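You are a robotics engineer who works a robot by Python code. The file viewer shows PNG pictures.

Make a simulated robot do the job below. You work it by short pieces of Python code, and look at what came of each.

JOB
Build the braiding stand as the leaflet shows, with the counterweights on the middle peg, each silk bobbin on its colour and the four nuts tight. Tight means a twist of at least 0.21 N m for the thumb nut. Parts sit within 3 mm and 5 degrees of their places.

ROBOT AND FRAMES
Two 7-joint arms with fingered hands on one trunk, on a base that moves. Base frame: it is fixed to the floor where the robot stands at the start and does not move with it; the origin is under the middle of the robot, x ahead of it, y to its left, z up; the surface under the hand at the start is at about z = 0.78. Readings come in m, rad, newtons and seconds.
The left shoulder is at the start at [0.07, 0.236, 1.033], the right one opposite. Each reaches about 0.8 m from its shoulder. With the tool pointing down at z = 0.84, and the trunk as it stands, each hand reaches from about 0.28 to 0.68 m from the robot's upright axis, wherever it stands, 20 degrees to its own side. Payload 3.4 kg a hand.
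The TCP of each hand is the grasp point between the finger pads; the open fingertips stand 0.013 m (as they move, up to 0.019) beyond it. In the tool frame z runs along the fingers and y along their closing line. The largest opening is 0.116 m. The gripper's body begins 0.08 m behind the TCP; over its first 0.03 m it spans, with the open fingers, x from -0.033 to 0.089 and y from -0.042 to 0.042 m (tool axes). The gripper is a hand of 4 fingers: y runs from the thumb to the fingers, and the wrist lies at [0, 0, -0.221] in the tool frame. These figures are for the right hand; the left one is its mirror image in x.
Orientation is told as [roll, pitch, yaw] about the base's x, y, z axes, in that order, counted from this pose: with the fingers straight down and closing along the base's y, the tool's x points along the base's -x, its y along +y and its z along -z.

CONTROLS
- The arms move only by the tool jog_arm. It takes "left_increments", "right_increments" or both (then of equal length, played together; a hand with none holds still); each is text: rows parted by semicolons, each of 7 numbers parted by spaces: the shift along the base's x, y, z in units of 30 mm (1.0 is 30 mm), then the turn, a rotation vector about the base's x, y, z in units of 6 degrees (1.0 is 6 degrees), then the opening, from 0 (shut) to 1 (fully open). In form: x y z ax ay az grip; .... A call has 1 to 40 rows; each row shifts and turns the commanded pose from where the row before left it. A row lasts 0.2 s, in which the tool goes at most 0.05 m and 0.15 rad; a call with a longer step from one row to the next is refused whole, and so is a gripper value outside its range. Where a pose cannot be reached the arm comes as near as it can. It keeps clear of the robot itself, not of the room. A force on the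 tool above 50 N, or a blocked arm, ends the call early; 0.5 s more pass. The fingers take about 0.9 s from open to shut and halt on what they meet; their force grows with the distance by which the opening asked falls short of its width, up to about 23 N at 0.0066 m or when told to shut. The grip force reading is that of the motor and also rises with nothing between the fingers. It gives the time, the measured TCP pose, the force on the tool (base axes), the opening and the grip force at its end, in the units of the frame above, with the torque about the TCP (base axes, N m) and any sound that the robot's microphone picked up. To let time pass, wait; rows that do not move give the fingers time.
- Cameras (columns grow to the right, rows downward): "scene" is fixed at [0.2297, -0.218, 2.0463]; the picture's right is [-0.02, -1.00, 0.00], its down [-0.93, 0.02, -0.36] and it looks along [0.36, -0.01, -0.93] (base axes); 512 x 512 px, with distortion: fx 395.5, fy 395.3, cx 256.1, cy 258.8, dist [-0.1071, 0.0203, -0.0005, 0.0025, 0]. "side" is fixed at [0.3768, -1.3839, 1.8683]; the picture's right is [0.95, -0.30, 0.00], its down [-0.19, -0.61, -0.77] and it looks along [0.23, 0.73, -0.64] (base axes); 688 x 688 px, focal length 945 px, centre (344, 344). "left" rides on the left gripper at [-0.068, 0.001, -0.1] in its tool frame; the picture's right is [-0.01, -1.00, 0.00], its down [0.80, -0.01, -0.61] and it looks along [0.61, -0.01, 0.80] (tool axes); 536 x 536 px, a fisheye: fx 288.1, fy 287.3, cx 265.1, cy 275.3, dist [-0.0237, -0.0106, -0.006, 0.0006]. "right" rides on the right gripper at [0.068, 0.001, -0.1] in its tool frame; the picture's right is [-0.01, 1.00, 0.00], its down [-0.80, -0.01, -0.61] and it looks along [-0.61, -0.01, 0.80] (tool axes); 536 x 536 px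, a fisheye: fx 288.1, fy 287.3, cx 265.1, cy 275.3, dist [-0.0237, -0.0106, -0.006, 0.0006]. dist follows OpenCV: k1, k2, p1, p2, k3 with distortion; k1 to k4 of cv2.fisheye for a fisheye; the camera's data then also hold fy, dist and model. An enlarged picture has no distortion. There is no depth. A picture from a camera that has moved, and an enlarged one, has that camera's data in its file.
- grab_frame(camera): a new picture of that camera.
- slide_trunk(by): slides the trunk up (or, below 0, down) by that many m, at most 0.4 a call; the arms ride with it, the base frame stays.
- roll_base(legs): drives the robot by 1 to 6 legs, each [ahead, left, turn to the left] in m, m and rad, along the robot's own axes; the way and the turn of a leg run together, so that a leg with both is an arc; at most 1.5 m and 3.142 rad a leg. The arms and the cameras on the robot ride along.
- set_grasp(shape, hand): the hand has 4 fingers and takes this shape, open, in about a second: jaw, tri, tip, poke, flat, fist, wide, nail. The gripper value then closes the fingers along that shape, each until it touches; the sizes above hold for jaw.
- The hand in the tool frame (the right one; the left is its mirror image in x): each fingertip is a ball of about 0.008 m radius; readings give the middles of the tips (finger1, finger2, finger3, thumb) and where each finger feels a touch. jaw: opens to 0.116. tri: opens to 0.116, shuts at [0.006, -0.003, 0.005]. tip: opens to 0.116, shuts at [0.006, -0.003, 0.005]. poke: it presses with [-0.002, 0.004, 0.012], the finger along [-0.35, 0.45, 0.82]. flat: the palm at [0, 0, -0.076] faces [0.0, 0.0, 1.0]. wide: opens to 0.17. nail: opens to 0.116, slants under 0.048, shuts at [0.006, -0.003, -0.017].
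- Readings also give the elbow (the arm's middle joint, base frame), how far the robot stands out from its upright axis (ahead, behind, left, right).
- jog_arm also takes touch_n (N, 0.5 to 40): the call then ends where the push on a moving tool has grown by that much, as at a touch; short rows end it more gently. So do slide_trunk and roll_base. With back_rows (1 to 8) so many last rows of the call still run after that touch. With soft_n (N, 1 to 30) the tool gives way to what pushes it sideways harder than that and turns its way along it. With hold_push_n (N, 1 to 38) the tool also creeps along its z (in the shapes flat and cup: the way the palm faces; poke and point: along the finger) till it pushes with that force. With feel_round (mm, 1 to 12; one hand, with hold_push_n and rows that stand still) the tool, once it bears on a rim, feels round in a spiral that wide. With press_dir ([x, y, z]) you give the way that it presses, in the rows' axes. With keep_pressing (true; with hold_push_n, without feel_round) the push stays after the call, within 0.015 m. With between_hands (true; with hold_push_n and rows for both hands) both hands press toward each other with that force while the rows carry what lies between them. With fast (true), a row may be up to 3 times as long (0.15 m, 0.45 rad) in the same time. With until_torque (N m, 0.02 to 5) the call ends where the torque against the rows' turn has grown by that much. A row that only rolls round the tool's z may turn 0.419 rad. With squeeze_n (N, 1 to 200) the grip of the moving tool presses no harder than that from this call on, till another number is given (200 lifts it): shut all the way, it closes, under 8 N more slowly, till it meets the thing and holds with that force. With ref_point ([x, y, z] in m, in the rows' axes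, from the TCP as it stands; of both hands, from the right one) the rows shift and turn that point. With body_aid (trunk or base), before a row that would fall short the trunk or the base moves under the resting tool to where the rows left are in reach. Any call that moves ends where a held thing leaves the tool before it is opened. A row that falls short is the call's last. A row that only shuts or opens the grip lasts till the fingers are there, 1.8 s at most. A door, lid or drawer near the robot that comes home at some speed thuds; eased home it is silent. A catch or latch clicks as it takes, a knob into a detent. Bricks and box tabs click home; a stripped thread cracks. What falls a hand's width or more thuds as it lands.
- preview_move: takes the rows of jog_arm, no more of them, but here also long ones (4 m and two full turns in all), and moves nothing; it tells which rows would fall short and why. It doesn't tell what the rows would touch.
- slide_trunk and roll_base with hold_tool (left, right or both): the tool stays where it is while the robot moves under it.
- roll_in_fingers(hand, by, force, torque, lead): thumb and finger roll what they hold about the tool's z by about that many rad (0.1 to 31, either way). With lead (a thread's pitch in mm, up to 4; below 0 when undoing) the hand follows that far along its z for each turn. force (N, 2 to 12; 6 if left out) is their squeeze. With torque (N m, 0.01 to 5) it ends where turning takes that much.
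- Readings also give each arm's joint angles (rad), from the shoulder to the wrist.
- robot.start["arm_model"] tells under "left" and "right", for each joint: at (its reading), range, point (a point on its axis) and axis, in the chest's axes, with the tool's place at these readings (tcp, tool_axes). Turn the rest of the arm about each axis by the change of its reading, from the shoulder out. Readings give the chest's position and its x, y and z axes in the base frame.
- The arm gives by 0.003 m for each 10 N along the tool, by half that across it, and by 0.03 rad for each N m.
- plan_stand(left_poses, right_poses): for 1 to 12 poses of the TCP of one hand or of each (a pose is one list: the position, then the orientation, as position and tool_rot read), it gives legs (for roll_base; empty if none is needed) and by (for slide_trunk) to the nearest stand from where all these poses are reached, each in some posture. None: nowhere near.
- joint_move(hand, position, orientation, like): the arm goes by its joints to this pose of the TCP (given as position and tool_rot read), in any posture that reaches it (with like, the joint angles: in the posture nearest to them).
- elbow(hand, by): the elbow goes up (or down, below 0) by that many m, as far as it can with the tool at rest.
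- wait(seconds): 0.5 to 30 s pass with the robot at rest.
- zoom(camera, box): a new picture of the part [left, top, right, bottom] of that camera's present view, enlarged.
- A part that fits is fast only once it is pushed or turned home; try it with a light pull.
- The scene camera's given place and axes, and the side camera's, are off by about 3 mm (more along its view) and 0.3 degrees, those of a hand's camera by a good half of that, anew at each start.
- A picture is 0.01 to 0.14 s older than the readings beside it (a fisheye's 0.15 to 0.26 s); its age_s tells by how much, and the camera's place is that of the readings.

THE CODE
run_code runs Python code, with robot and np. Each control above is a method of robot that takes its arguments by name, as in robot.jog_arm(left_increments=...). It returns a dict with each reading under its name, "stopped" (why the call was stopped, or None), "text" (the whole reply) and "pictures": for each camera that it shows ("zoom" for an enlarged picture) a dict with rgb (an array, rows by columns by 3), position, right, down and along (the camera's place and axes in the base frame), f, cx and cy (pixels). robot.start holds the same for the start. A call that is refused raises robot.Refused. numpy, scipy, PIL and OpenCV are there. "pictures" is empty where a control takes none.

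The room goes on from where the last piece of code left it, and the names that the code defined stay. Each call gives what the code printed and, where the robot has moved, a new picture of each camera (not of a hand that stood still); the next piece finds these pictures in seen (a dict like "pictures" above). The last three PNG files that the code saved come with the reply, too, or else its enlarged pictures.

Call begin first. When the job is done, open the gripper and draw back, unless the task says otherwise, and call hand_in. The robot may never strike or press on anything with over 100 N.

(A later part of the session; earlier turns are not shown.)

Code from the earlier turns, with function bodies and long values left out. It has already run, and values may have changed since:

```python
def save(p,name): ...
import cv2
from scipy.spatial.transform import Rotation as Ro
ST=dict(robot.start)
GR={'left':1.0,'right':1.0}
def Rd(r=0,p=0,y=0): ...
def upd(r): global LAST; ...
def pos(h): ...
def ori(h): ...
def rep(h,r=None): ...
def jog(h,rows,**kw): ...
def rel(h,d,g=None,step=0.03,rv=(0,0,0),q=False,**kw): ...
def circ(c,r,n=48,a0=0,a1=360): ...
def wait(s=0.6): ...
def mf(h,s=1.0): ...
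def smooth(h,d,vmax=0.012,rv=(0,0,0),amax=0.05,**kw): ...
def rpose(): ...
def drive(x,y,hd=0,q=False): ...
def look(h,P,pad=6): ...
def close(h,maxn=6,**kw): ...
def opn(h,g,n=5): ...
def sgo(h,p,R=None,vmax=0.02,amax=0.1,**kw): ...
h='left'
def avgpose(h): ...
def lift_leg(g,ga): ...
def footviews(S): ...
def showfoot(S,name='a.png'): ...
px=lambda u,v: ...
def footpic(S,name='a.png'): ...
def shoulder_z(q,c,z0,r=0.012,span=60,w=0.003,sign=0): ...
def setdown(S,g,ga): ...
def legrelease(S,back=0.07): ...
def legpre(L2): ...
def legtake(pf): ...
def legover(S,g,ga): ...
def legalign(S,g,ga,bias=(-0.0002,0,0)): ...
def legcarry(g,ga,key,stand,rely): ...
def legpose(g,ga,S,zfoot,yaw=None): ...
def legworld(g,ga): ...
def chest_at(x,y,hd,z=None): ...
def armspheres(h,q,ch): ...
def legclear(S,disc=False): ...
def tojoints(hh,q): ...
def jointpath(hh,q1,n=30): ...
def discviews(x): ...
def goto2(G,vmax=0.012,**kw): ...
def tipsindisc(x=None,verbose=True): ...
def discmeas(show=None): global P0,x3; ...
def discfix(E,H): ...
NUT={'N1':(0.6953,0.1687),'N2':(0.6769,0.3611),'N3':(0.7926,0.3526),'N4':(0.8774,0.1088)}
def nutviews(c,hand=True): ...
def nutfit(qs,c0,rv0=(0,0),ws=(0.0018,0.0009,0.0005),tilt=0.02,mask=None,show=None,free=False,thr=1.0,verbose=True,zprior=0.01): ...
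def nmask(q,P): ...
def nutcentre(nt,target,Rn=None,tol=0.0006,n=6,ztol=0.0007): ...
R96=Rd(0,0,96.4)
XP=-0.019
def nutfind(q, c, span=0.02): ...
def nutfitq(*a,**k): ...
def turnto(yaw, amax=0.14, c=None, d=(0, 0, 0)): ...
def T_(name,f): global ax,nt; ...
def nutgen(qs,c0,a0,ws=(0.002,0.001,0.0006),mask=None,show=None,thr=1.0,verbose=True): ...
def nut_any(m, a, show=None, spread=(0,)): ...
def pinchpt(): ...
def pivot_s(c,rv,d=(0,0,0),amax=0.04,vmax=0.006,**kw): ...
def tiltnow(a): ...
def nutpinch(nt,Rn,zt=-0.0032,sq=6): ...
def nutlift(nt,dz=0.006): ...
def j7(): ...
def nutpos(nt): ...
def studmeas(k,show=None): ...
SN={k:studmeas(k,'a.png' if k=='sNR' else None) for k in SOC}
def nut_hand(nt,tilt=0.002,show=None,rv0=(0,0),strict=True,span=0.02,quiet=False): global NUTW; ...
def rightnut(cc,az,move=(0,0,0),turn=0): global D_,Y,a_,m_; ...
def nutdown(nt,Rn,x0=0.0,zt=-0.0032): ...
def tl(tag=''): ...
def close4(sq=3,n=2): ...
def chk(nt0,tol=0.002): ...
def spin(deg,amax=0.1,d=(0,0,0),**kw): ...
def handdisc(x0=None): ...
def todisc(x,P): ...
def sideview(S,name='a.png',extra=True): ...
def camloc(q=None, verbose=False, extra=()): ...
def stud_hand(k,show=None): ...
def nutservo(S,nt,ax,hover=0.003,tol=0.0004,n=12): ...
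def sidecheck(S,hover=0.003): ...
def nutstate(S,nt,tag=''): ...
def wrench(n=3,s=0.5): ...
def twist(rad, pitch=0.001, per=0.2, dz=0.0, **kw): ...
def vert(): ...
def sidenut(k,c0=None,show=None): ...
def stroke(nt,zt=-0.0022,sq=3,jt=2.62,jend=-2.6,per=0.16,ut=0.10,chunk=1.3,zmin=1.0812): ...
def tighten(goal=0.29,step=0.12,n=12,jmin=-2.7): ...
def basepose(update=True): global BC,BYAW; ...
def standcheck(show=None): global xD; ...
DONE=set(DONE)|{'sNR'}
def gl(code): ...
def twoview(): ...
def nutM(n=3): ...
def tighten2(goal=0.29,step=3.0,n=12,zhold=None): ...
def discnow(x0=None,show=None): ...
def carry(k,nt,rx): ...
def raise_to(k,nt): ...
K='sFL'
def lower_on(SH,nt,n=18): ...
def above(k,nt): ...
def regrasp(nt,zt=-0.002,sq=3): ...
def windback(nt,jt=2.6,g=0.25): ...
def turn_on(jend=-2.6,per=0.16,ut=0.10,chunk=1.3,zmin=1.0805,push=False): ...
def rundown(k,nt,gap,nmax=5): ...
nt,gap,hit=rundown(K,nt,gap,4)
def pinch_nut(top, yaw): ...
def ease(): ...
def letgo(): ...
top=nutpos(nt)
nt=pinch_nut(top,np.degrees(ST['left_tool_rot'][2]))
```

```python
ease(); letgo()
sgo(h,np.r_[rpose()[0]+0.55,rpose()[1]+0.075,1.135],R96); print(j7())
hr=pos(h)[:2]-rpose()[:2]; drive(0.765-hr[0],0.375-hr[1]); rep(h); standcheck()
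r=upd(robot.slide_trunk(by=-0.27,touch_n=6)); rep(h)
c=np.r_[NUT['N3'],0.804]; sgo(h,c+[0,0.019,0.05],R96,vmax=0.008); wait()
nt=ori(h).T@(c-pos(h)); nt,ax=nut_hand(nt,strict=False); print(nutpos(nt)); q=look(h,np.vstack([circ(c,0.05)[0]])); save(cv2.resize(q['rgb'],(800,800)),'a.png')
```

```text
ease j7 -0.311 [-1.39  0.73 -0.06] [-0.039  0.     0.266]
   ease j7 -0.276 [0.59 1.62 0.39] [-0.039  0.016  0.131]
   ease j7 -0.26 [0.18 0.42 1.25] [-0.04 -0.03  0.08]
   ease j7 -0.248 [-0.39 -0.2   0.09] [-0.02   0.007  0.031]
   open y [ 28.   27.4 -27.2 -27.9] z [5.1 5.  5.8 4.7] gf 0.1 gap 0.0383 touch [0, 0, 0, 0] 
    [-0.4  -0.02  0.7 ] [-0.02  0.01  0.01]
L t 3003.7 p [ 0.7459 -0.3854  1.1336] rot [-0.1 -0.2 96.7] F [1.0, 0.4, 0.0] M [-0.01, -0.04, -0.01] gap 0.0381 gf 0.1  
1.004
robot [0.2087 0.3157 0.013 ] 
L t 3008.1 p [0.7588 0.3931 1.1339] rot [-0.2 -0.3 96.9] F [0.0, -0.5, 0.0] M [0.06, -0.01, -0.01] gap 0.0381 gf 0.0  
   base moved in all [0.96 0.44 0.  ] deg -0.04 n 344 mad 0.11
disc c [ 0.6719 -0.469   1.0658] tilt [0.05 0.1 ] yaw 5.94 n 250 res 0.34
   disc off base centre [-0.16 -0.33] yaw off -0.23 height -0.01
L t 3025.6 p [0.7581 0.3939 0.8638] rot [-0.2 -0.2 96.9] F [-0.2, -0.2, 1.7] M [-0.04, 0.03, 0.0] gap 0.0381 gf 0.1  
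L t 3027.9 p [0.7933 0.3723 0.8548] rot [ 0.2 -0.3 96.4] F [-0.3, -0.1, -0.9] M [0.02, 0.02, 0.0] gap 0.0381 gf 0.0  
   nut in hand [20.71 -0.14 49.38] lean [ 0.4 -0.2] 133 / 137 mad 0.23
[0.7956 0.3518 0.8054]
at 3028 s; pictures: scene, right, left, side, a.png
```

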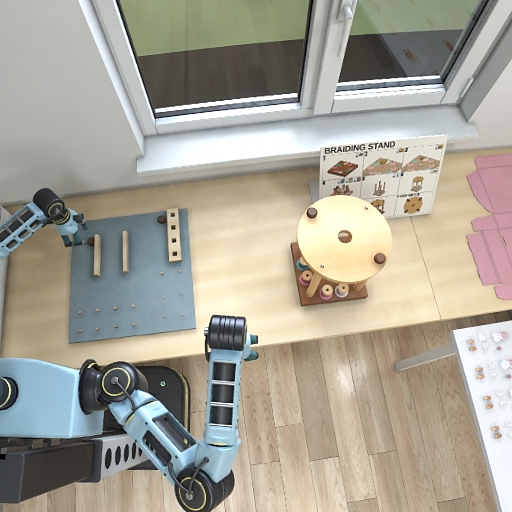

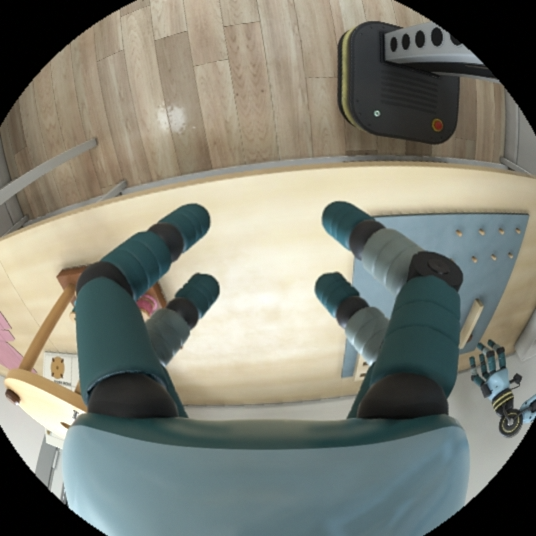

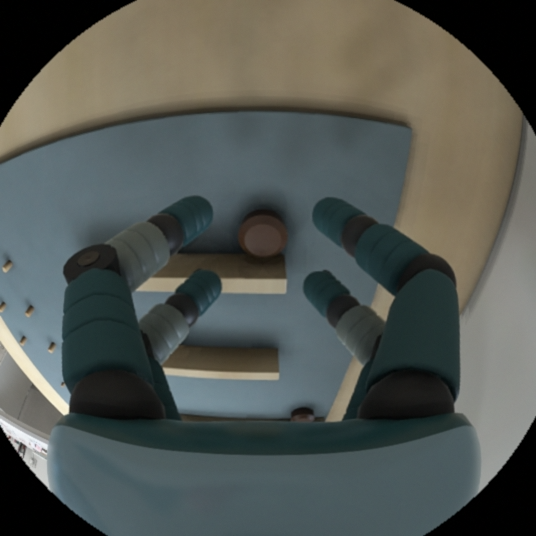

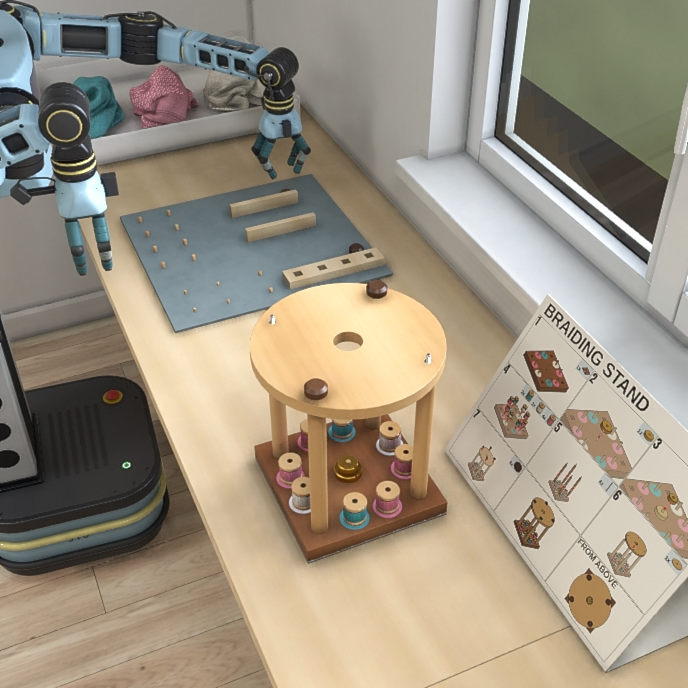

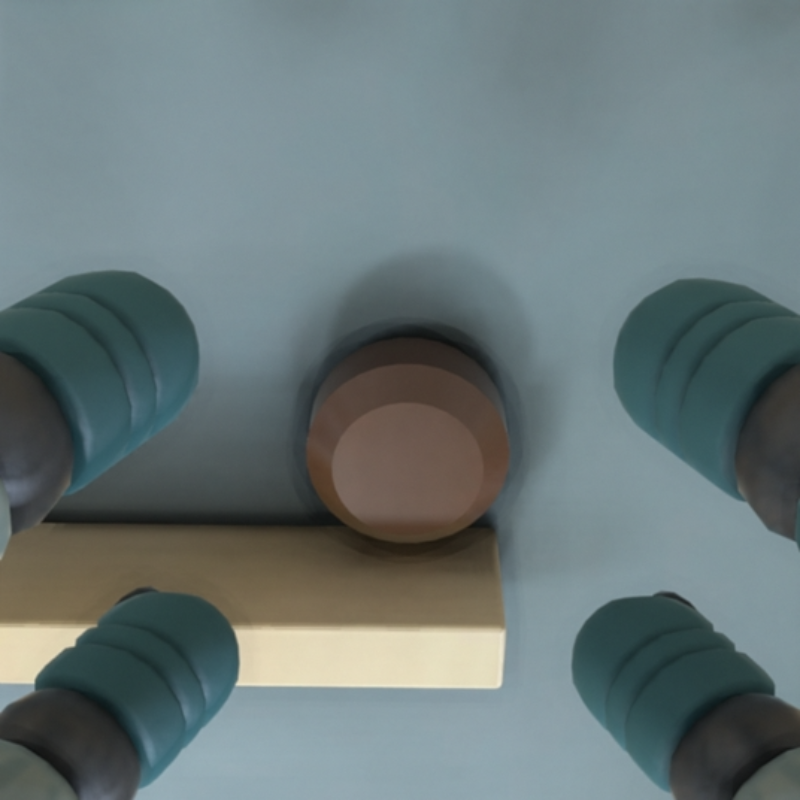

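```python
def shift_nut(nt,Rn,d,x0=0.019):
    nt=nutdown(nt,Rn,x0=x0,zt=-0.0028); F=mf(h); print(pos(h),F); assert np.linalg.norm(nt[:2]-[x0,0])<0.0016
    close(h,squeeze_n=2); wait(); nt,ax=nut_hand(nt,tilt=0.1,strict=False)
    smooth(h,[0,0,0.002],vmax=0.001); r=smooth(h,d,vmax=0.003,touch_n=3); assert not r['stopped']; wait(); nt,ax=nut_hand(nt,tilt=0.1,strict=False)
    for i in range(8):
        F=mf(h,0.5)
        if F[2]>0.8: break
        rel(h,[0,0,-0.0007],q=True)
    opn(h,0.33,8); tl('open'); wait(); nt,ax=nut_hand(nt,tilt=0.1,strict=False); c=nutpos(nt)
    r=rel(h,[0,0,0.025],touch_n=3,q=True); return c
c=shift_nut(nt,R96,-ori(h)[:,0]*0.026); print(c)
sgo(h,c+[0,0,0.025],R96,vmax=0.008); opn(h,0.27); wait(); nt=ori(h).T@(c-pos(h)); nt,ax=nut_hand(nt,show='a.png')
```

```text
nut in hand [20.91 -0.12 49.59] lean [ 0.4 -0.2] 134 / 137 mad 0.23
   nut in hand [18.9   0.3   9.74] lean [ 0.4 -0.2] 129 / 133 mad 0.17
   nut in hand [18.83  0.3   9.63] lean [ 0.4 -0.2] 129 / 133 mad 0.18
   nut in hand [18.33 -0.41  0.08] lean [ 0.6 -0.2] 120 / 135 mad 0.19
   nut in hand [18.5 -0.2 -0.8] lean [ 0.6 -0.2] 123 / 135 mad 0.22
   nut in hand [18.58 -0.14 -0.68] lean [ 0.6 -0.2] 123 / 136 mad 0.19
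   nut in hand [18.6  -0.09 -1.49] lean [ 0.6 -0.2] 123 / 135 mad 0.19
   nut in hand [18.76  0.05 -2.78] lean [ 0.6 -0.2] 123 / 135 mad 0.23
[0.7935 0.3702 0.802 ] [0.03 0.12 0.06]
   tips [[-0.0181, 0.0079, 0.0049], [0.0194, 0.0218, 0.0049], [0.0189, -0.0214, 0.005], [-0.0183, -0.0051, 0.0054]] touch [None, [0.0168, 0.0152, 0.0048], [0.0201, -0.0143, 0.0055], None] gap 0.0054 gf 2.1
   nut in hand [18.71  0.54 -2.47] lean [ 0.7 -0.4] 119 / 132 mad 0.2
L t 3043.4 p [0.793  0.3721 0.804 ] rot [ 0.2 -0.3 96.4] F [-0.5, -0.4, 0.4] M [-0.03, -0.01, 0.0] gap 0.0053 gf 2.2  
L t 3046.0 p [0.7906 0.3965 0.8039] rot [ 0.2 -0.3 96.4] F [0.3, -0.1, 0.5] M [-0.04, -0.01, -0.02] gap 0.0053 gf 1.7  
   nut in hand [18.8   0.59 -2.18] lean [ 0.7 -0.6] 121 / 134 mad 0.2
open y [ 27.4  27.4 -27.8 -26.9] z [5.4 5.4 3.4 4.4] gf 0.2 gap 0.0393 touch [0, 0, 0, 0] 
   nut in hand [18.96  0.88 -2.91] lean [ 0.6 -0.2] 128 / 134 mad 0.19
[0.7929 0.3788 0.8042]
L t 3056.7 p [0.7915 0.3787 0.831 ] rot [-0.2  0.1 96.4] F [1.0, 0.0, -0.4] M [0.03, 0.0, 0.0] gap 0.0393 gf 0.0  
   nut in hand [-0.84 -0.82 26.83] lean [0.1 0.2] 133 / 137 mad 0.16
at 3060 s; pictures: scene, left, side, a.png
```

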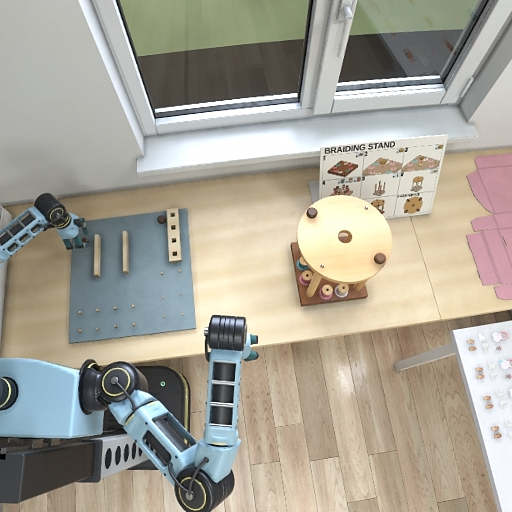

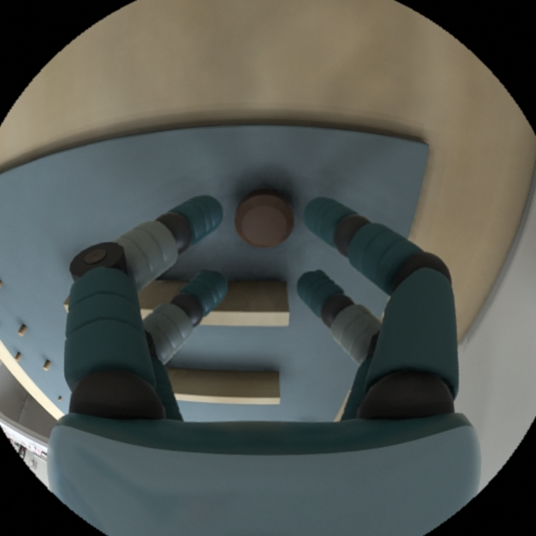

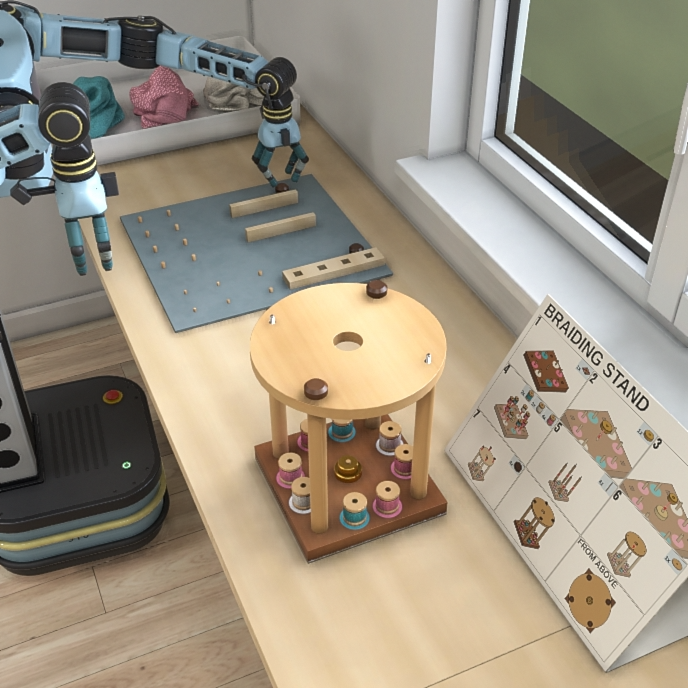

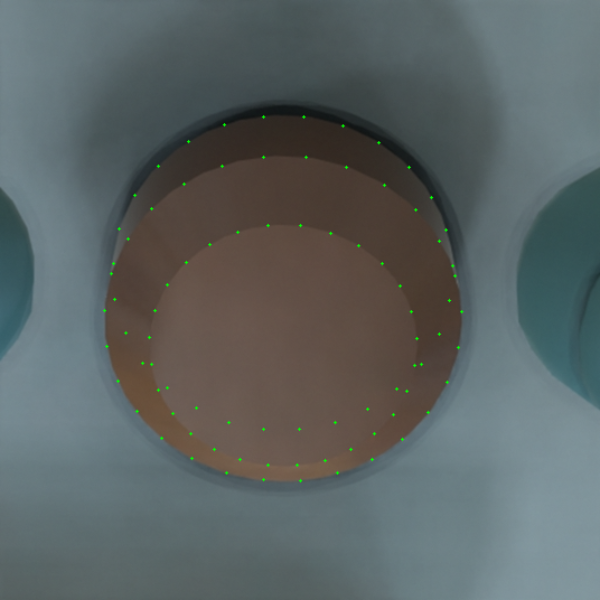

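```python
def take4(nt,Rn):
    nt=nutdown(nt,Rn); print(pos(h),mf(h)); assert np.linalg.norm(nt[:2])<0.0015
    opn(h,0.17)
    for i in range(3): jog(h,[[0,0,0,0,0,0,0]]*4,squeeze_n=1)
    tl('1 N'); assert all(v is not None for v in LAST['left_touch'])
    wait(); nt,ax=nut_hand(nt,tilt=0.1)
    smooth(h,[0,0,0.004],vmax=0.002); nt,ax=chk(nt)
    smooth(h,[0,0,0.012],vmax=0.004); nt,ax=chk(nt)
    smooth(h,[0,0,0.024],vmax=0.004); nt,ax=chk(nt); tl('lifted'); return nt,ax
nt,ax=take4(nt,R96)
hr=pos(h)[:2]-rpose()[:2]; print(hr)
drive(0.17,-0.15-hr[1]); nt,ax=chk(nt); rep(h); tl(); twoview()
```

```text
nut in hand [-0.82 -0.82 26.89] lean [0.1 0.2] 135 / 139 mad 0.22
   nut in hand [-0.02  0.55  9.49] lean [-0.1  0.1] 136 / 138 mad 0.19
   nut in hand [0.17 0.64 9.74] lean [-0.1  0.2] 137 / 139 mad 0.21
   nut in hand [-0.38 -0.56 -1.02] lean [-0.   0.2] 134 / 137 mad 0.16
   nut in hand [-0.41 -0.55 -1.08] lean [-0.   0.2] 132 / 136 mad 0.19
   nut in hand [-0.15 -0.41 -2.33] lean [0.1 0.2] 132 / 135 mad 0.16
   nut in hand [-0.11 -0.39 -2.34] lean [0.1 0.2] 130 / 134 mad 0.2
   nut in hand [ 0.01 -0.41 -2.76] lean [0.1 0.2] 131 / 135 mad 0.18
[0.7914 0.3785 0.8001] [ 0.04 -0.21  0.83]
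1 N y [ 13.4  11.  -11.1  -9.8] z [4.6 4.8 3.8 3.7] gf 0.9 gap 0.0061 touch [1, 1, 1, 1] 
   nut in hand [ 0.26  0.99 -2.56] lean [ 0.1 -0.8] 100 / 108 mad 0.21
L t 3076.0 p [0.7927 0.3801 0.8057] rot [-0.2  0.1 96.4] F [-0.4, 0.8, -0.4] M [0.02, -0.03, 0.0] gap 0.006 gf 0.6  
   nut in hand [ 0.34  0.83 -2.51] lean [-0.1 -0.4] 99 / 109 mad 0.23
L t 3077.7 p [0.7921 0.3782 0.8176] rot [-0.2  0.1 96.4] F [0.6, -0.4, -0.2] M [-0.02, 0.02, 0.02] gap 0.006 gf 1.3  
   nut in hand [ 0.36  0.79 -2.52] lean [ 0.  -0.4] 105 / 111 mad 0.25
L t 3080.3 p [0.7929 0.3796 0.8403] rot [-0.2  0.1 96.4] F [0.5, 0.8, 0.0] M [0.02, -0.03, 0.03] gap 0.006 gf 1.2  
   nut in hand [ 0.39  0.81 -2.44] lean [ 0.1 -0.3] 106 / 113 mad 0.2
lifted y [ 12.7  11.  -11.1  -9.8] z [5.8 4.8 3.8 3.7] gf 1.1 gap 0.006 touch [1, 1, 1, 1] 
[0.5846 0.0634]
robot [ 0.1677 -0.2296  0.006 ] 
   nut in hand [ 0.39  0.8  -2.47] lean [ 0.1 -0.5] 108 / 113 mad 0.23
L t 3085.4 p [ 0.7502 -0.1643  0.8423] rot [-0.3  0.1 96.3] F [-0.2, 0.7, -0.1] M [-0.01, -0.03, 0.01] gap 0.006 gf 1.2  
 y [ 12.7  11.  -11.1  -9.8] z [5.8 4.8 3.8 3.7] gf 1.2 gap 0.006 touch [1, 1, 1, 1]
at 3085 s; pictures: scene, right, left, side, a.png
```

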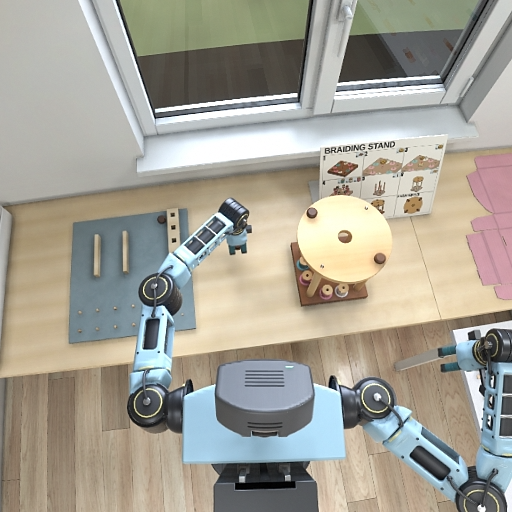

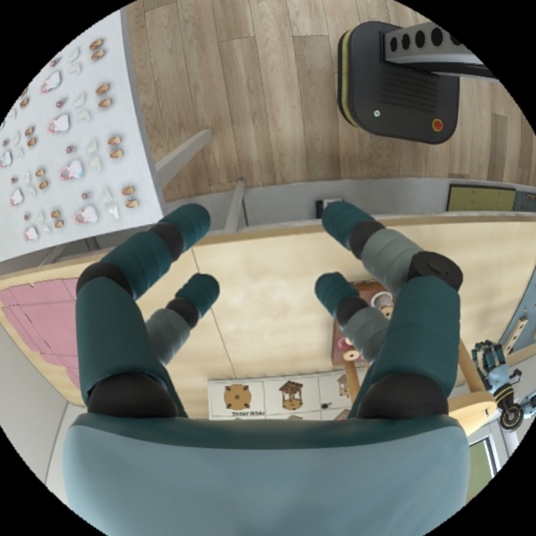

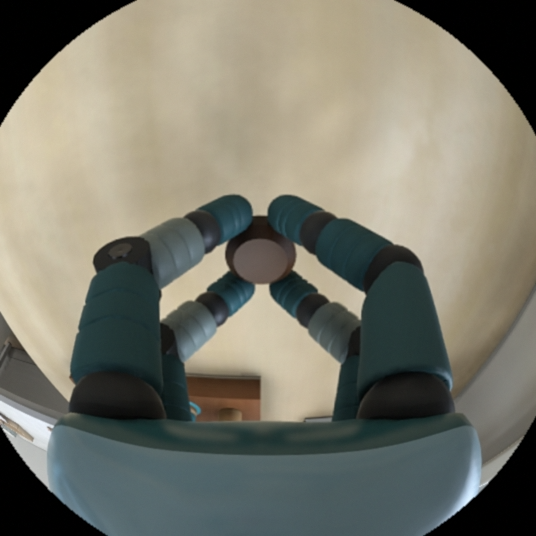

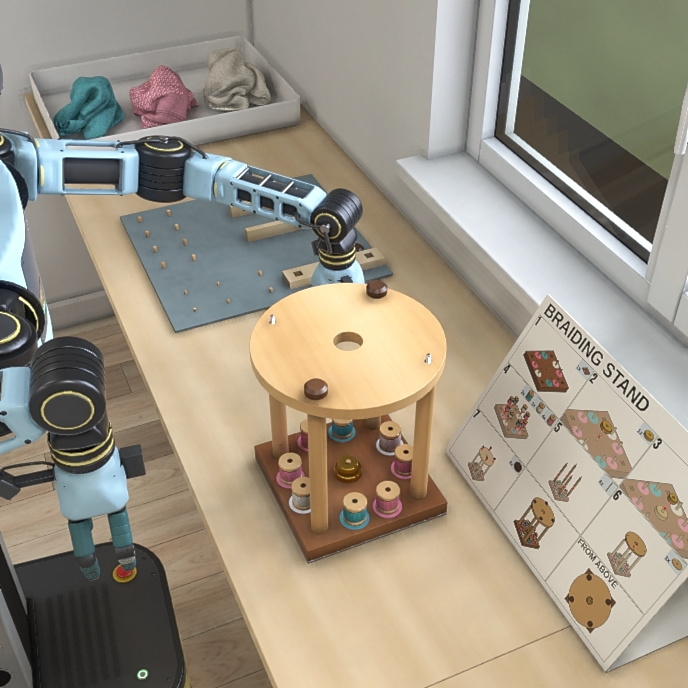

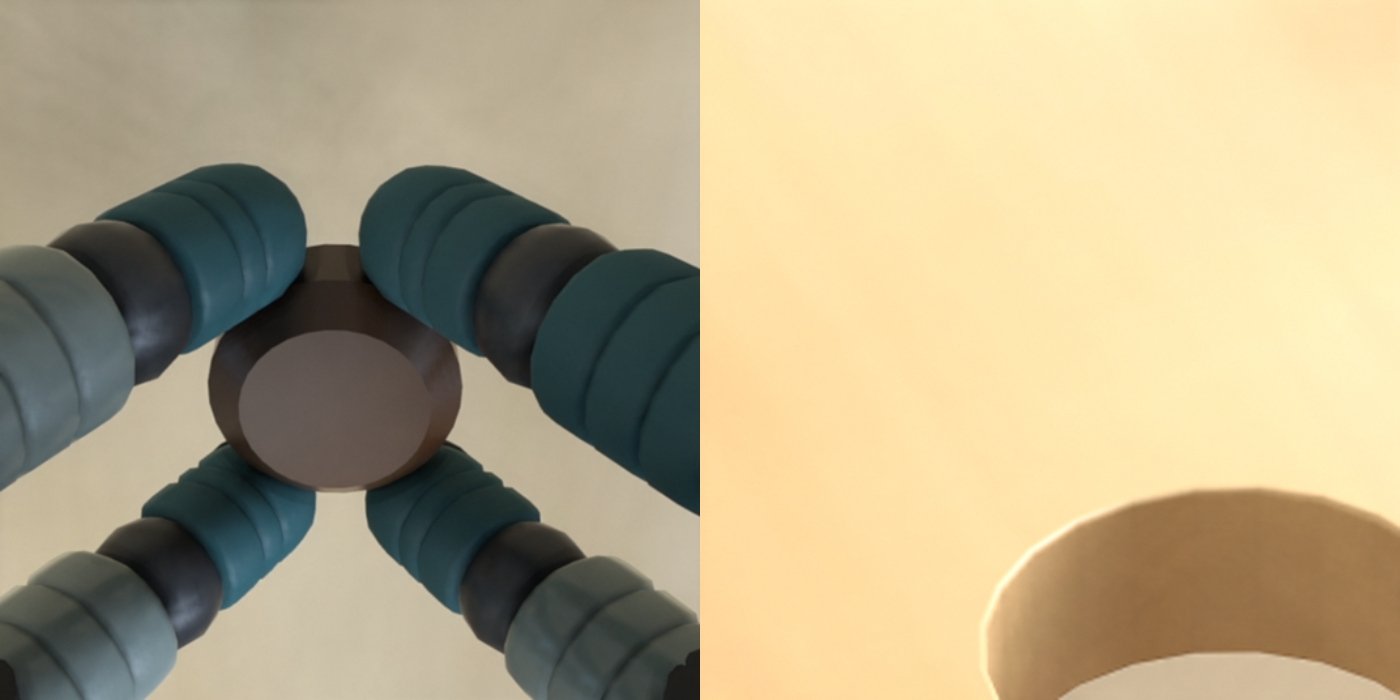

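```python
K='sFR'; SN[K]=studmeas(K); print(SN[K])
nt,ax,tgt=raise_to(K,nt)
hr=pos(h)[:2]-rpose()[:2]; print(tgt-hr); drive(tgt[0]-hr[0],tgt[1]-hr[1]); nt,ax=chk(nt); rep(h); tl()
sgo(h,np.r_[tgt,1.111],ori(h),vmax=0.004); nt,ax=chk(nt)
SH=stud_hand(K,show='b.png'); print(SH); assert np.linalg.norm(SH-SN[K])<0.0015
ok=nutservo(SH,nt,ax,hover=0.003); print(ok); nt,ax,b=nutstate(SH,nt)
d,q=sidecheck(SN[K])
```

```text
leg [ 0.7587 -0.5383] lean deg [ 0. -0.] r 3.00 [28, 27] mad 0.31
[ 0.7587 -0.5383  1.077 ]
   nut in hand [ 0.41  0.78 -2.43] lean [ 0.  -0.3] 101 / 107 mad 0.22
j7 2.391
L t 3091.2 p [ 0.7439 -0.1548  0.8535] rot [  -0.4    0.  -174.8] F [0.5, 0.4, -0.3] M [-0.01, 0.01, -0.01] gap 0.006 gf 0.7  
   nut in hand [ 0.4   0.75 -2.49] lean [ 0.1 -0.4] 100 / 106 mad 0.21
L t 3109.9 p [ 0.7449 -0.1571  1.1279] rot [  -0.4   -0.1 -174.8] F [0.7, -0.3, 0.6] M [0.03, -0.03, -0.02] gap 0.006 gf 0.8  
   nut in hand [ 0.45  0.71 -2.47] lean [ 0.1 -0.4] 101 / 110 mad 0.18
 y [ 12.7  11.5 -11.1  -9.8] z [5.8 3.9 3.8 3.7] gf 1.2 gap 0.006 touch [1, 1, 1, 1] 
[ 0.1993 -0.6093]
robot [ 0.1943 -0.6076 -0.002 ] 
   nut in hand [ 0.44  0.7  -2.53] lean [ 0.1 -0.4] 101 / 110 mad 0.2
L t 3113.9 p [ 0.7744 -0.5352  1.1285] rot [  -0.2   -0.1 -175. ] F [-0.6, 0.1, 0.2] M [0.0, 0.0, 0.0] gap 0.006 gf 0.8  
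 y [ 12.7  11.5 -11.1  -9.8] z [5.8 3.9 3.8 3.7] gf 0.8 gap 0.006 touch [1, 1, 1, 1] 
L t 3115.9 p [ 0.7788 -0.5389  1.1109] rot [  -0.2   -0.1 -175. ] F [-0.5, 0.4, -0.2] M [0.03, -0.01, -0.01] gap 0.006 gf 1.1  
   nut in hand [ 0.48  0.71 -2.43] lean [ 0.1 -0.4] 104 / 112 mad 0.23
   camloc [ 1.17  0.13 -0.06] [-0.05  0.06 -0.  ] 74 mad 0.35
   stud by hand cam minus fixed cams [-0.26  0.21  0.  ] r 1.97 40
[ 0.7585 -0.538   1.077 ]
   err [-20.37   1.65 -17.33] tilt [-0.6 -0. ] cam-arm [ 1.2  0.2 -0.1]
   err [ -0.11  -1.69 -10.58] tilt [-0.6 -0. ] cam-arm [ 0.9 -1.  -0.4]
   err [1.03 0.62 0.81] tilt [-0.6 -0. ] cam-arm [ 1.6 -0.   0.1]
   err [-0.25  0.77  1.29] tilt [-0.6 -0. ] cam-arm [-0.1 -0.4 -0. ]
   err [-0.55 -0.11 -0.11] tilt [-0.6 -0. ] cam-arm [-0.1 -0.1 -0.2]
   err [0.68 0.18 0.17] tilt [-0.6 -0. ] cam-arm [ 0.9 -0.4  0.4]
   err [0.28 0.32 0.72] tilt [-0.6 -0. ] cam-arm [ 0.5 -0.3  0.3]
   err [-0.16 -0.37 -0.09] tilt [-0.6 -0. ] cam-arm [ 0.4 -0.3 -0.3]
   err [ 0.6  -0.3  -0.41] tilt [-0.6 -0. ] cam-arm [ 0.3 -0.4 -0.3]
   err [ 0.43 -0.1  -0.83] tilt [-0.6 -0. ] cam-arm [ 0.2 -0.3 -0.3]
   err [ 0.43 -0.11 -0.83] tilt [-0.6 -0. ] cam-arm [ 0.2 -0.3 -0.3]
   err [-0.87  0.06 -1.15] tilt [-0.6 -0. ] cam-arm [-0.7  0.3 -0.6]
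False
    bottom - stud top [ 0.91 -0.02  4.2 ] in hand [ 0.45  0.68 -2.53] lean [-0.1  0.5]
   side cam: nut off stud across 4.29, up the picture 2.68 12 18
at 3131 s; pictures: scene, right, left, side, b.png, a.png
```

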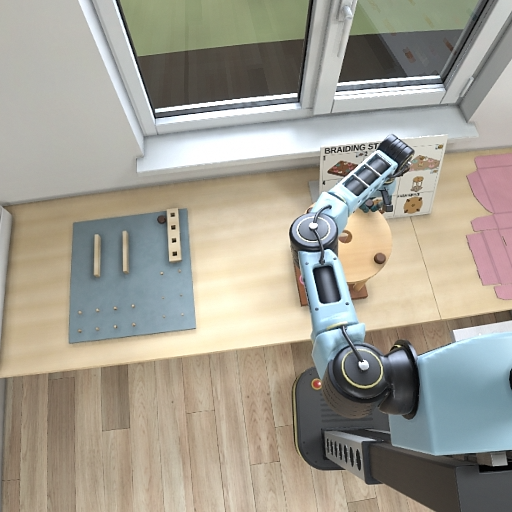

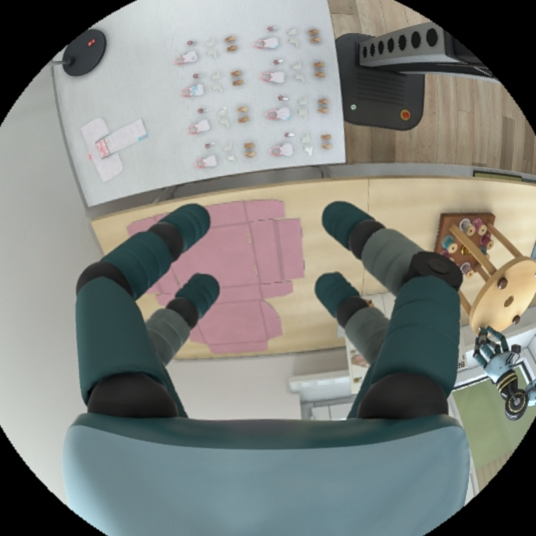

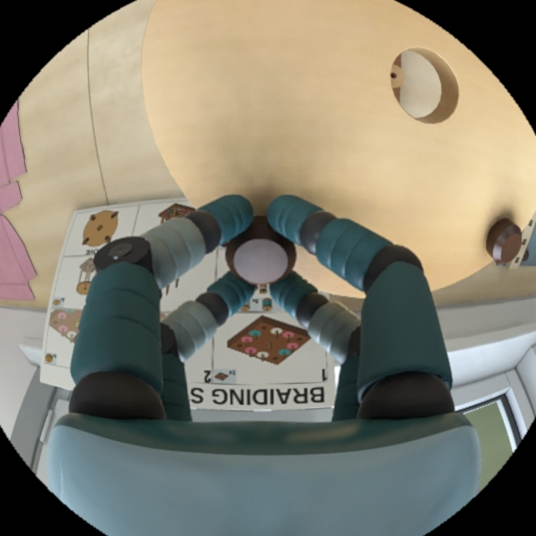

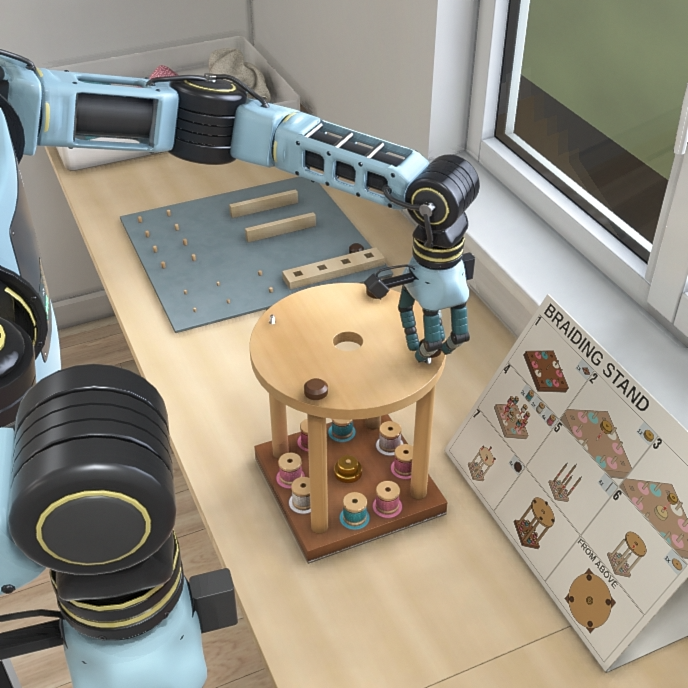

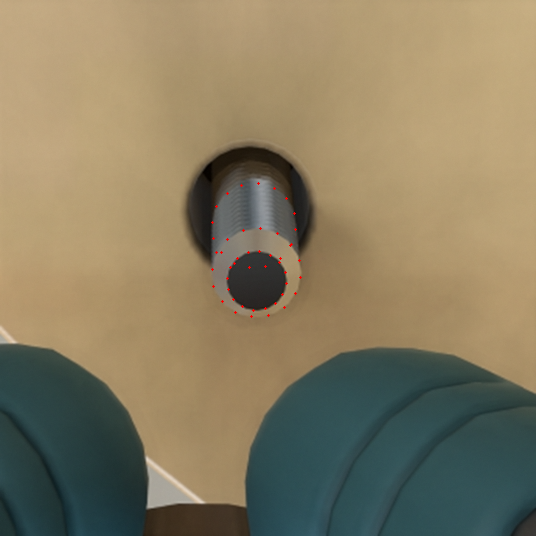

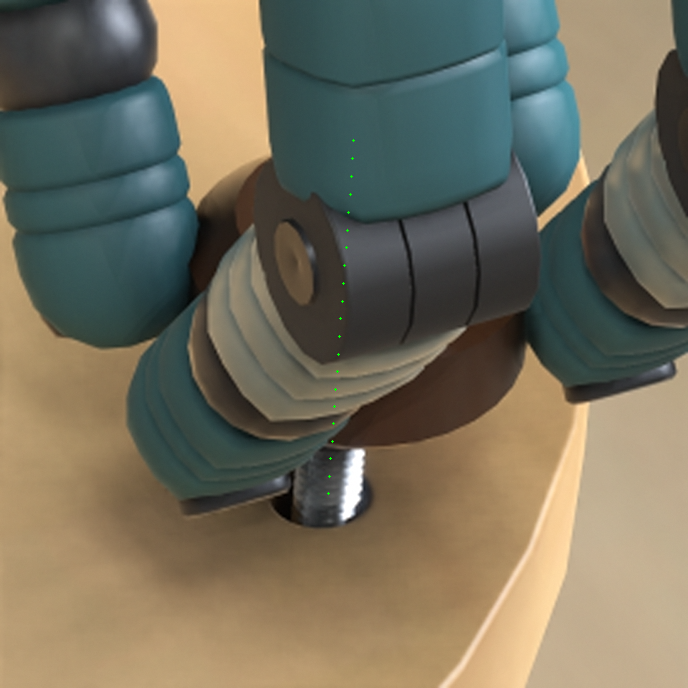

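```python
rel(h,[-0.0007,0,0],q=True); wait()
nt,ax,b=lower_on(SH,nt,n=20); tl(); q=sideview(SN[K])
```

```text
0 bottom - stud top [0.74 0.73 3.02] in hand [ 0.47  0.68 -2.47] lean [-0.2  0.6]
      F [-0.08  0.    0.01]
   1 bottom - stud top [-0.05  0.59  2.42] in hand [ 0.44  0.68 -2.53] lean [-0.2  0.6]
      F [ 0.4  -0.08  0.08]
   2 bottom - stud top [-0.71 -0.    1.07] in hand [ 0.51  0.71 -2.36] lean [-0.   0.6]
      F [ 0.05 -0.19 -0.25]
   3 bottom - stud top [-0.43 -0.41  0.17] in hand [ 0.48  0.69 -2.44] lean [-0.1  0.5]
      F [-0.39 -0.16 -0.14]
   4 bottom - stud top [ 0.41 -0.38 -1.04] in hand [ 0.43  0.67 -2.55] lean [-0.2  0.6]
      F [ 0.11 -0.26 -0.3 ]
   5 bottom - stud top [-0.14  0.23 -1.32] in hand [ 0.5  0.7 -2.4] lean [-0.1  0.6]
      F [-0.2   0.11 -0.01]
   6 bottom - stud top [-0.4  -0.11 -2.73] in hand [ 0.47  0.68 -2.47] lean [-0.   0.6]
      F [-0.11 -0.55 -0.01]
   7 bottom - stud top [ 0.27 -0.25 -4.  ] in hand [ 0.48  0.68 -2.44] lean [-0.1  0.6]
      F [-0.27 -0.19 -0.26]
   8 bottom - stud top [ 0.47 -0.17 -4.34] in hand [ 0.45  0.66 -2.48] lean [-0.2  0.7]
      F [-0.16  0.27 -0.06]
   9 bottom - stud top [-0.09 -0.12 -5.18] in hand [ 0.53  0.55 -2.4 ] lean [-0.2  0.5]
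      F [ 0.2  -0.03 -0.04]
   10 bottom - stud top [-0.09  0.06 -6.61] in hand [ 0.43  0.62 -2.5 ] lean [ 0.2 -0.1]
      F [-0.13 -0.72  0.06]
   11 bottom - stud top [-0.38 -0.15 -6.48] in hand [ 0.53  0.59 -2.79] lean [ 0.3 -0.1]
      F [ 0.86 -0.17  0.85]
   12 bottom - stud top [-0.01  0.12 -6.59] in hand [ 0.37  0.44 -2.91] lean [ 0. -0.]
      F [-0.61  0.12  1.44]
 y [ 11.3  11.5 -11.1 -10.1] z [5.2 3.9 3.8 3.9] gf 0.5 gap 0.0063 touch [1, 1, 1, 1]
at 3154 s; pictures: scene, left, side, a.png
```

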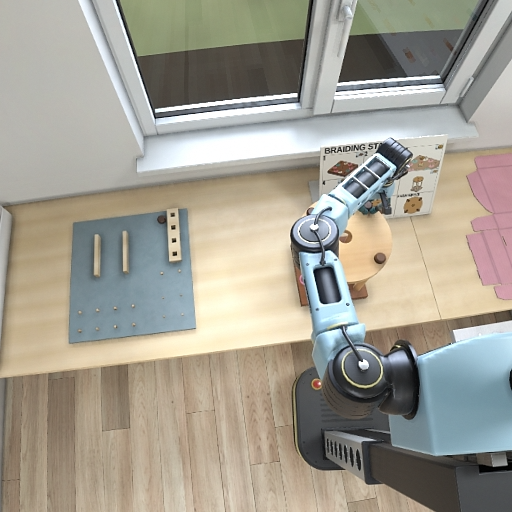

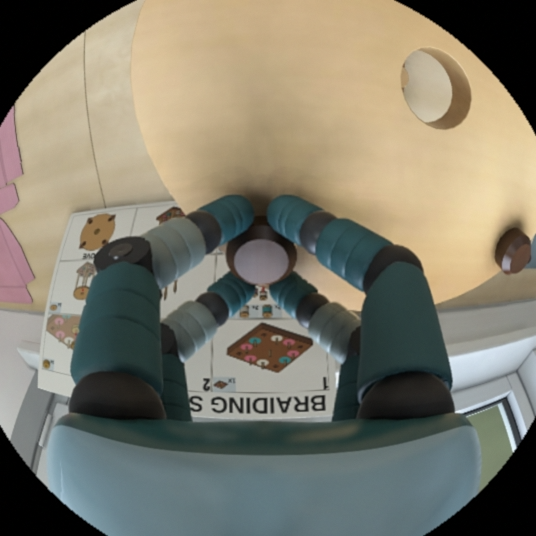

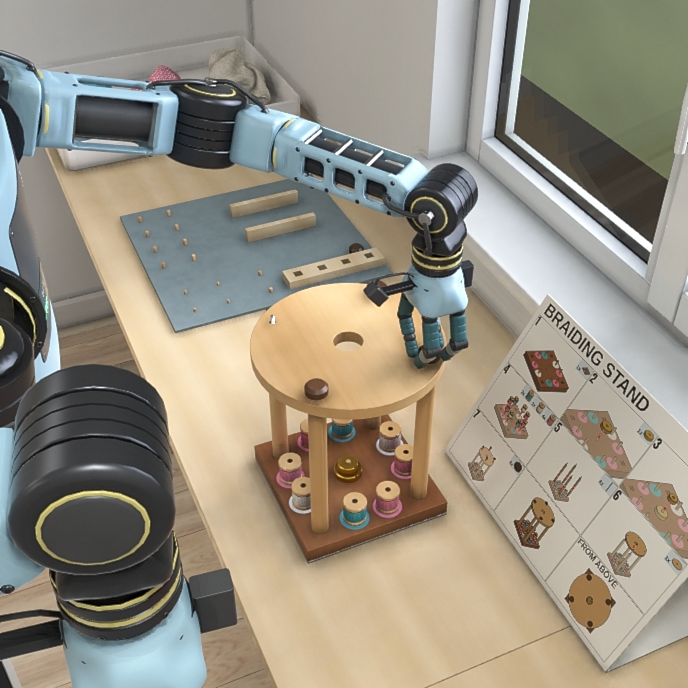

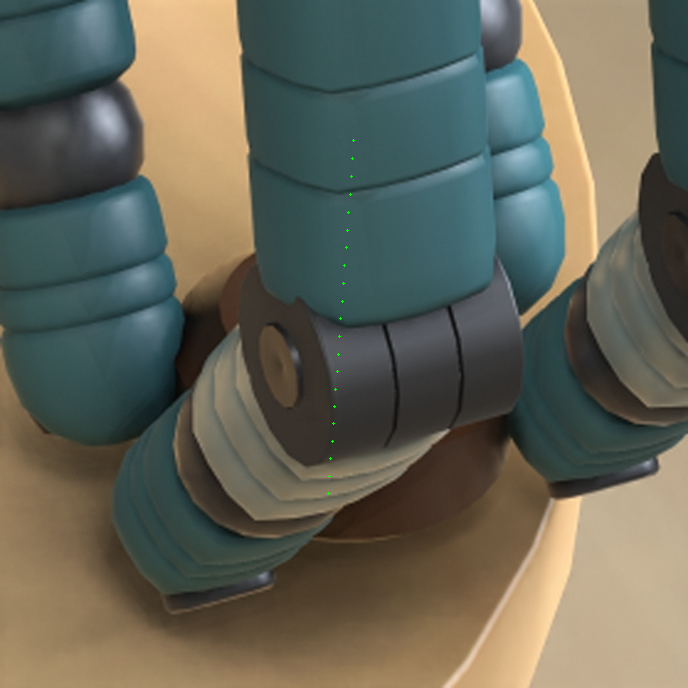

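```python
close4(2); hit=turn_on(push=True); nt,gap,q=above(K,nt)
if not hit: nt,gap,hit=rundown(K,nt,gap,3)
print(gap,hit)
```

```text
held y [ 10.6   9.7 -10.1  -9. ] z [4.2 3.5 4.4 4.5] gf 2.2 gap 0.0062 touch [1, 1, 1, 1] 
   [1.2 F [-0.2 -0.1  1.6] Mz 0.01/0.02 z 2.9] [-0.1 F [-0.4 -0.7  1.8] Mz 0.03/0.01 z 2.6] [-1.4 F [-0.6  0.1 -1.2] Mz 0.04/0.04 z 2.1] [-2.6 F [0.  0.4 3.8] Mz 0.01/0.03 z 1.1]
   top above seat: arm 4.45, hand cam 2.82   side: across -0.14, above seat 3.08
Traceback (most recent call last):
  File "code210", line 2, in <module>
    if not hit: nt,gap,hit=rundown(K,nt,gap,3)
                           ~~~~~~~^^^^^^^^^^^^
  File "code202", line 13, in rundown
    windback(nt); slow=gap<0.0013; nt=regrasp(nt,zt=-0.0016 if slow else -0.0025)
    ~~~~~~~~^^^^
  File "code201", line 26, in windback
    assert np.all(abs(tp[:,1])>0.017) and not any(v is not None for v in (LAST.get('left_touch') or [])),'a finger stays on the nut'
           ^^^^^^^^^^^^^^^^^^^^^^^^^^^^^^^^^^^^^^^^^^^^^^^^^^^^^^^^^^^^^^^^^^^^^^^^^^^^^^^^^^^^^^^^^^^^^
AssertionError: a finger stays on the nut
at 3171 s; pictures: scene, left, side, 5778_zoom.png, 5781_zoom.png
```

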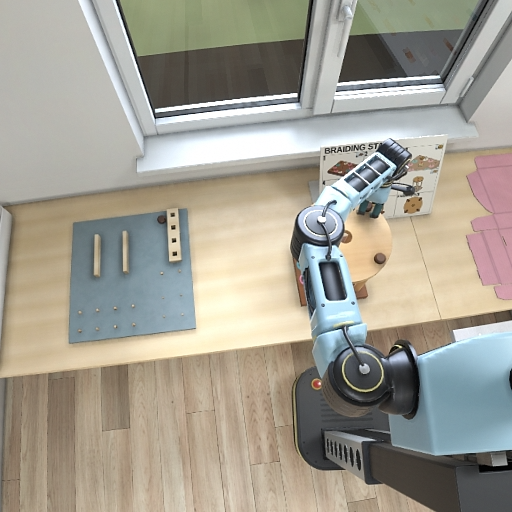

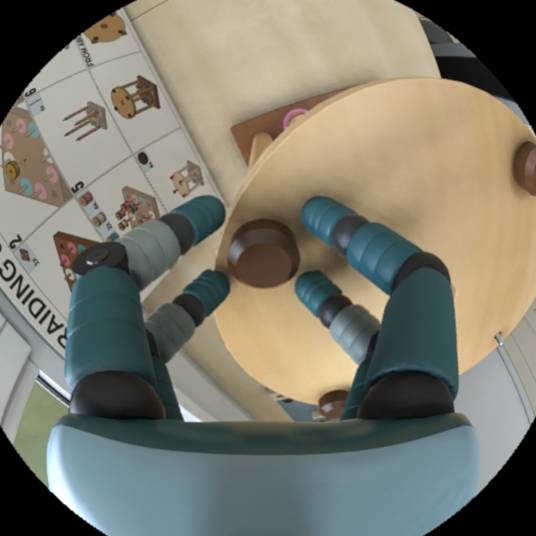

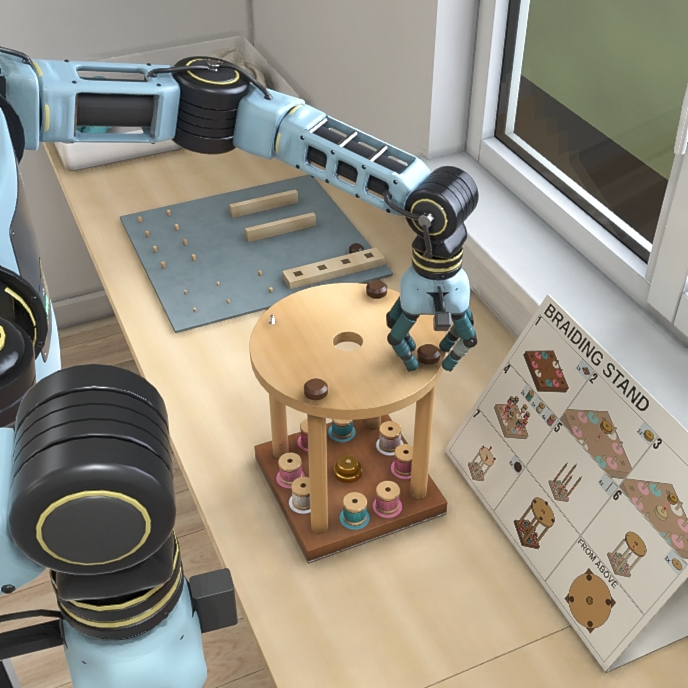

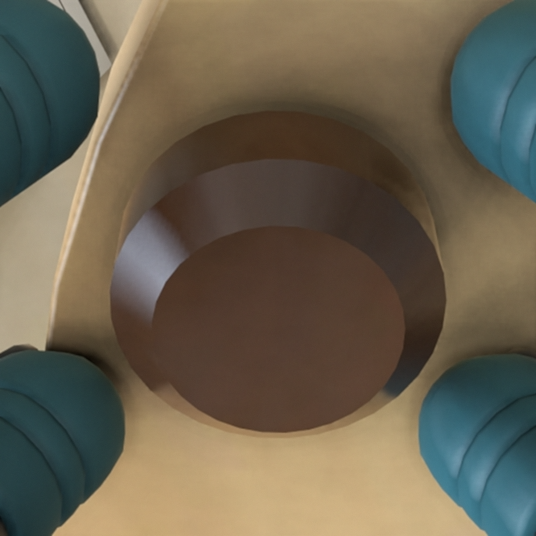

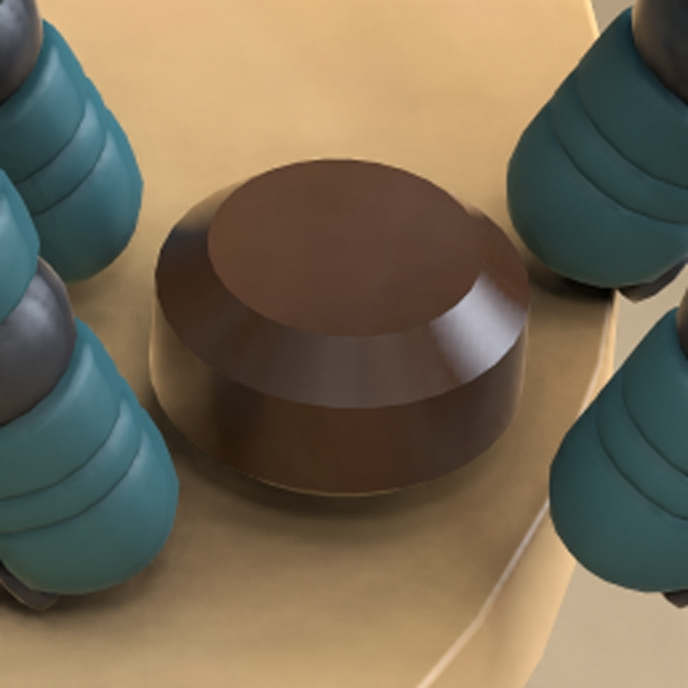

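```python
print(LAST.get('left_touch'),nt,pos(h))
def rundown(k,nt,gap,nmax=5):
    hit=False
    for i in range(nmax):
        zt=-0.0016 if gap<0.0013 else -0.0022
        up=zt+0.0005-nt[2]
        if up>0.0005: rel(h,[0,0,up],q=True); nt=nt+[0,0,up]; wait(0.5)
        windback(nt); slow=gap<0.0013; nt=regrasp(nt,zt=zt)
        hit=turn_on(per=0.08,chunk=0.75,ut=0.09,zmin=1.081) if slow else turn_on(zmin=1.081)
        if hit: twist(-0.05,pitch=0,per=0.05)
        nt,gap,q=above(k,nt)
        if hit or gap<-0.0008: break
    save(q,'a.png'); return nt,gap,hit
nt,gap,hit=rundown(K,nt,gap,5); print(gap,hit)
```

```text
[None, [0.0208, 0.0251, 0.0137], None, None] [ 0.0004 -0.0006 -0.0056] [ 0.7596 -0.5373  1.0806]
   [1.3 F [-0.4  0.1  0.1] Mz 0.03/0.02 z 3.9] [0.0 F [ 0.4 -0.4  1.6] Mz 0.01/0.04 z 2.8] [-1.3 F [-0.  -0.1  1.2] Mz 0.03/0.04 z 2.6] [-2.6 F [-0.8  2.3  0.2] Mz -0.01/0.02 z 3.1]
   top above seat: arm 3.68, hand cam 2.04   side: across -0.31, above seat 2.46
   [1.3 F [ 0.6 -0.8  1.5] Mz 0.01/0.02 z 2.1] [0.0 F [ 0.  -0.1  1.9] Mz 0.04/0.02 z 1.0] [-1.3 F [-0.4  0.1 -0. ] Mz 0.04/0.00 z 2.8] [-2.6 F [-0.4  0.   0.1] Mz 0.04/0.06 z 2.6]
   top above seat: arm 2.50, hand cam 0.76   side: across -0.38, above seat 1.78
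   [1.8 F [-0.9  0.4  0.3] Mz 0.02/0.02 z 1.5] [1.1 F [-0.8 -0.2  0. ] Mz 0.03/0.01 z 1.5] [0.4 F [-0.6 -0.4  0.1] Mz 0.04/-0.02 z 1.3] [-0.4 F [ 0.2 -0.8 -0.1] Mz 0.03/0.04 z 2.2] [-1.2 F [ 0.2 -0.2  1.3] Mz 0.03/0.03 z 1.9] [-1.9 F [ 0.9 -0.7  2.1] Mz 0.03/0.02 z 1.5] [-2.6 F [ 0.1 -0.3 -0.2] Mz 0.03/0.05 z 1.7]
   top above seat: arm 1.87, hand cam 0.20   side: across -0.30, above seat 1.07
   [1.9 F [ 0.5 -1.8  1.7] Mz 0.06/0.02 z 1.6] [1.1 F [-0.6  0.2 -0.1] Mz -0.01/0.03 z 1.8] [0.4 F [-0.4  1.   2. ] Mz 0.04/0.01 z 0.0] [-0.4 F [-0.1  0.2  0.2] Mz -0.00/0.03 z -0.1] [-1.1 F [ 0.3  1.3 -0.1] Mz 0.02/0.05 z 0.5] [-1.9 F [0.8 0.2 1.9] Mz 0.07/0.10 z 1.0] [-2.6 F [ 2.5 -0.7  2. ] Mz 0.21/0.19 z 1.0] None
   top above seat: arm 0.99, hand cam -0.28   side: across 0.26, above seat -0.36
-0.00027565051685661535 True
at 3307 s; pictures: scene, side, a.png
```

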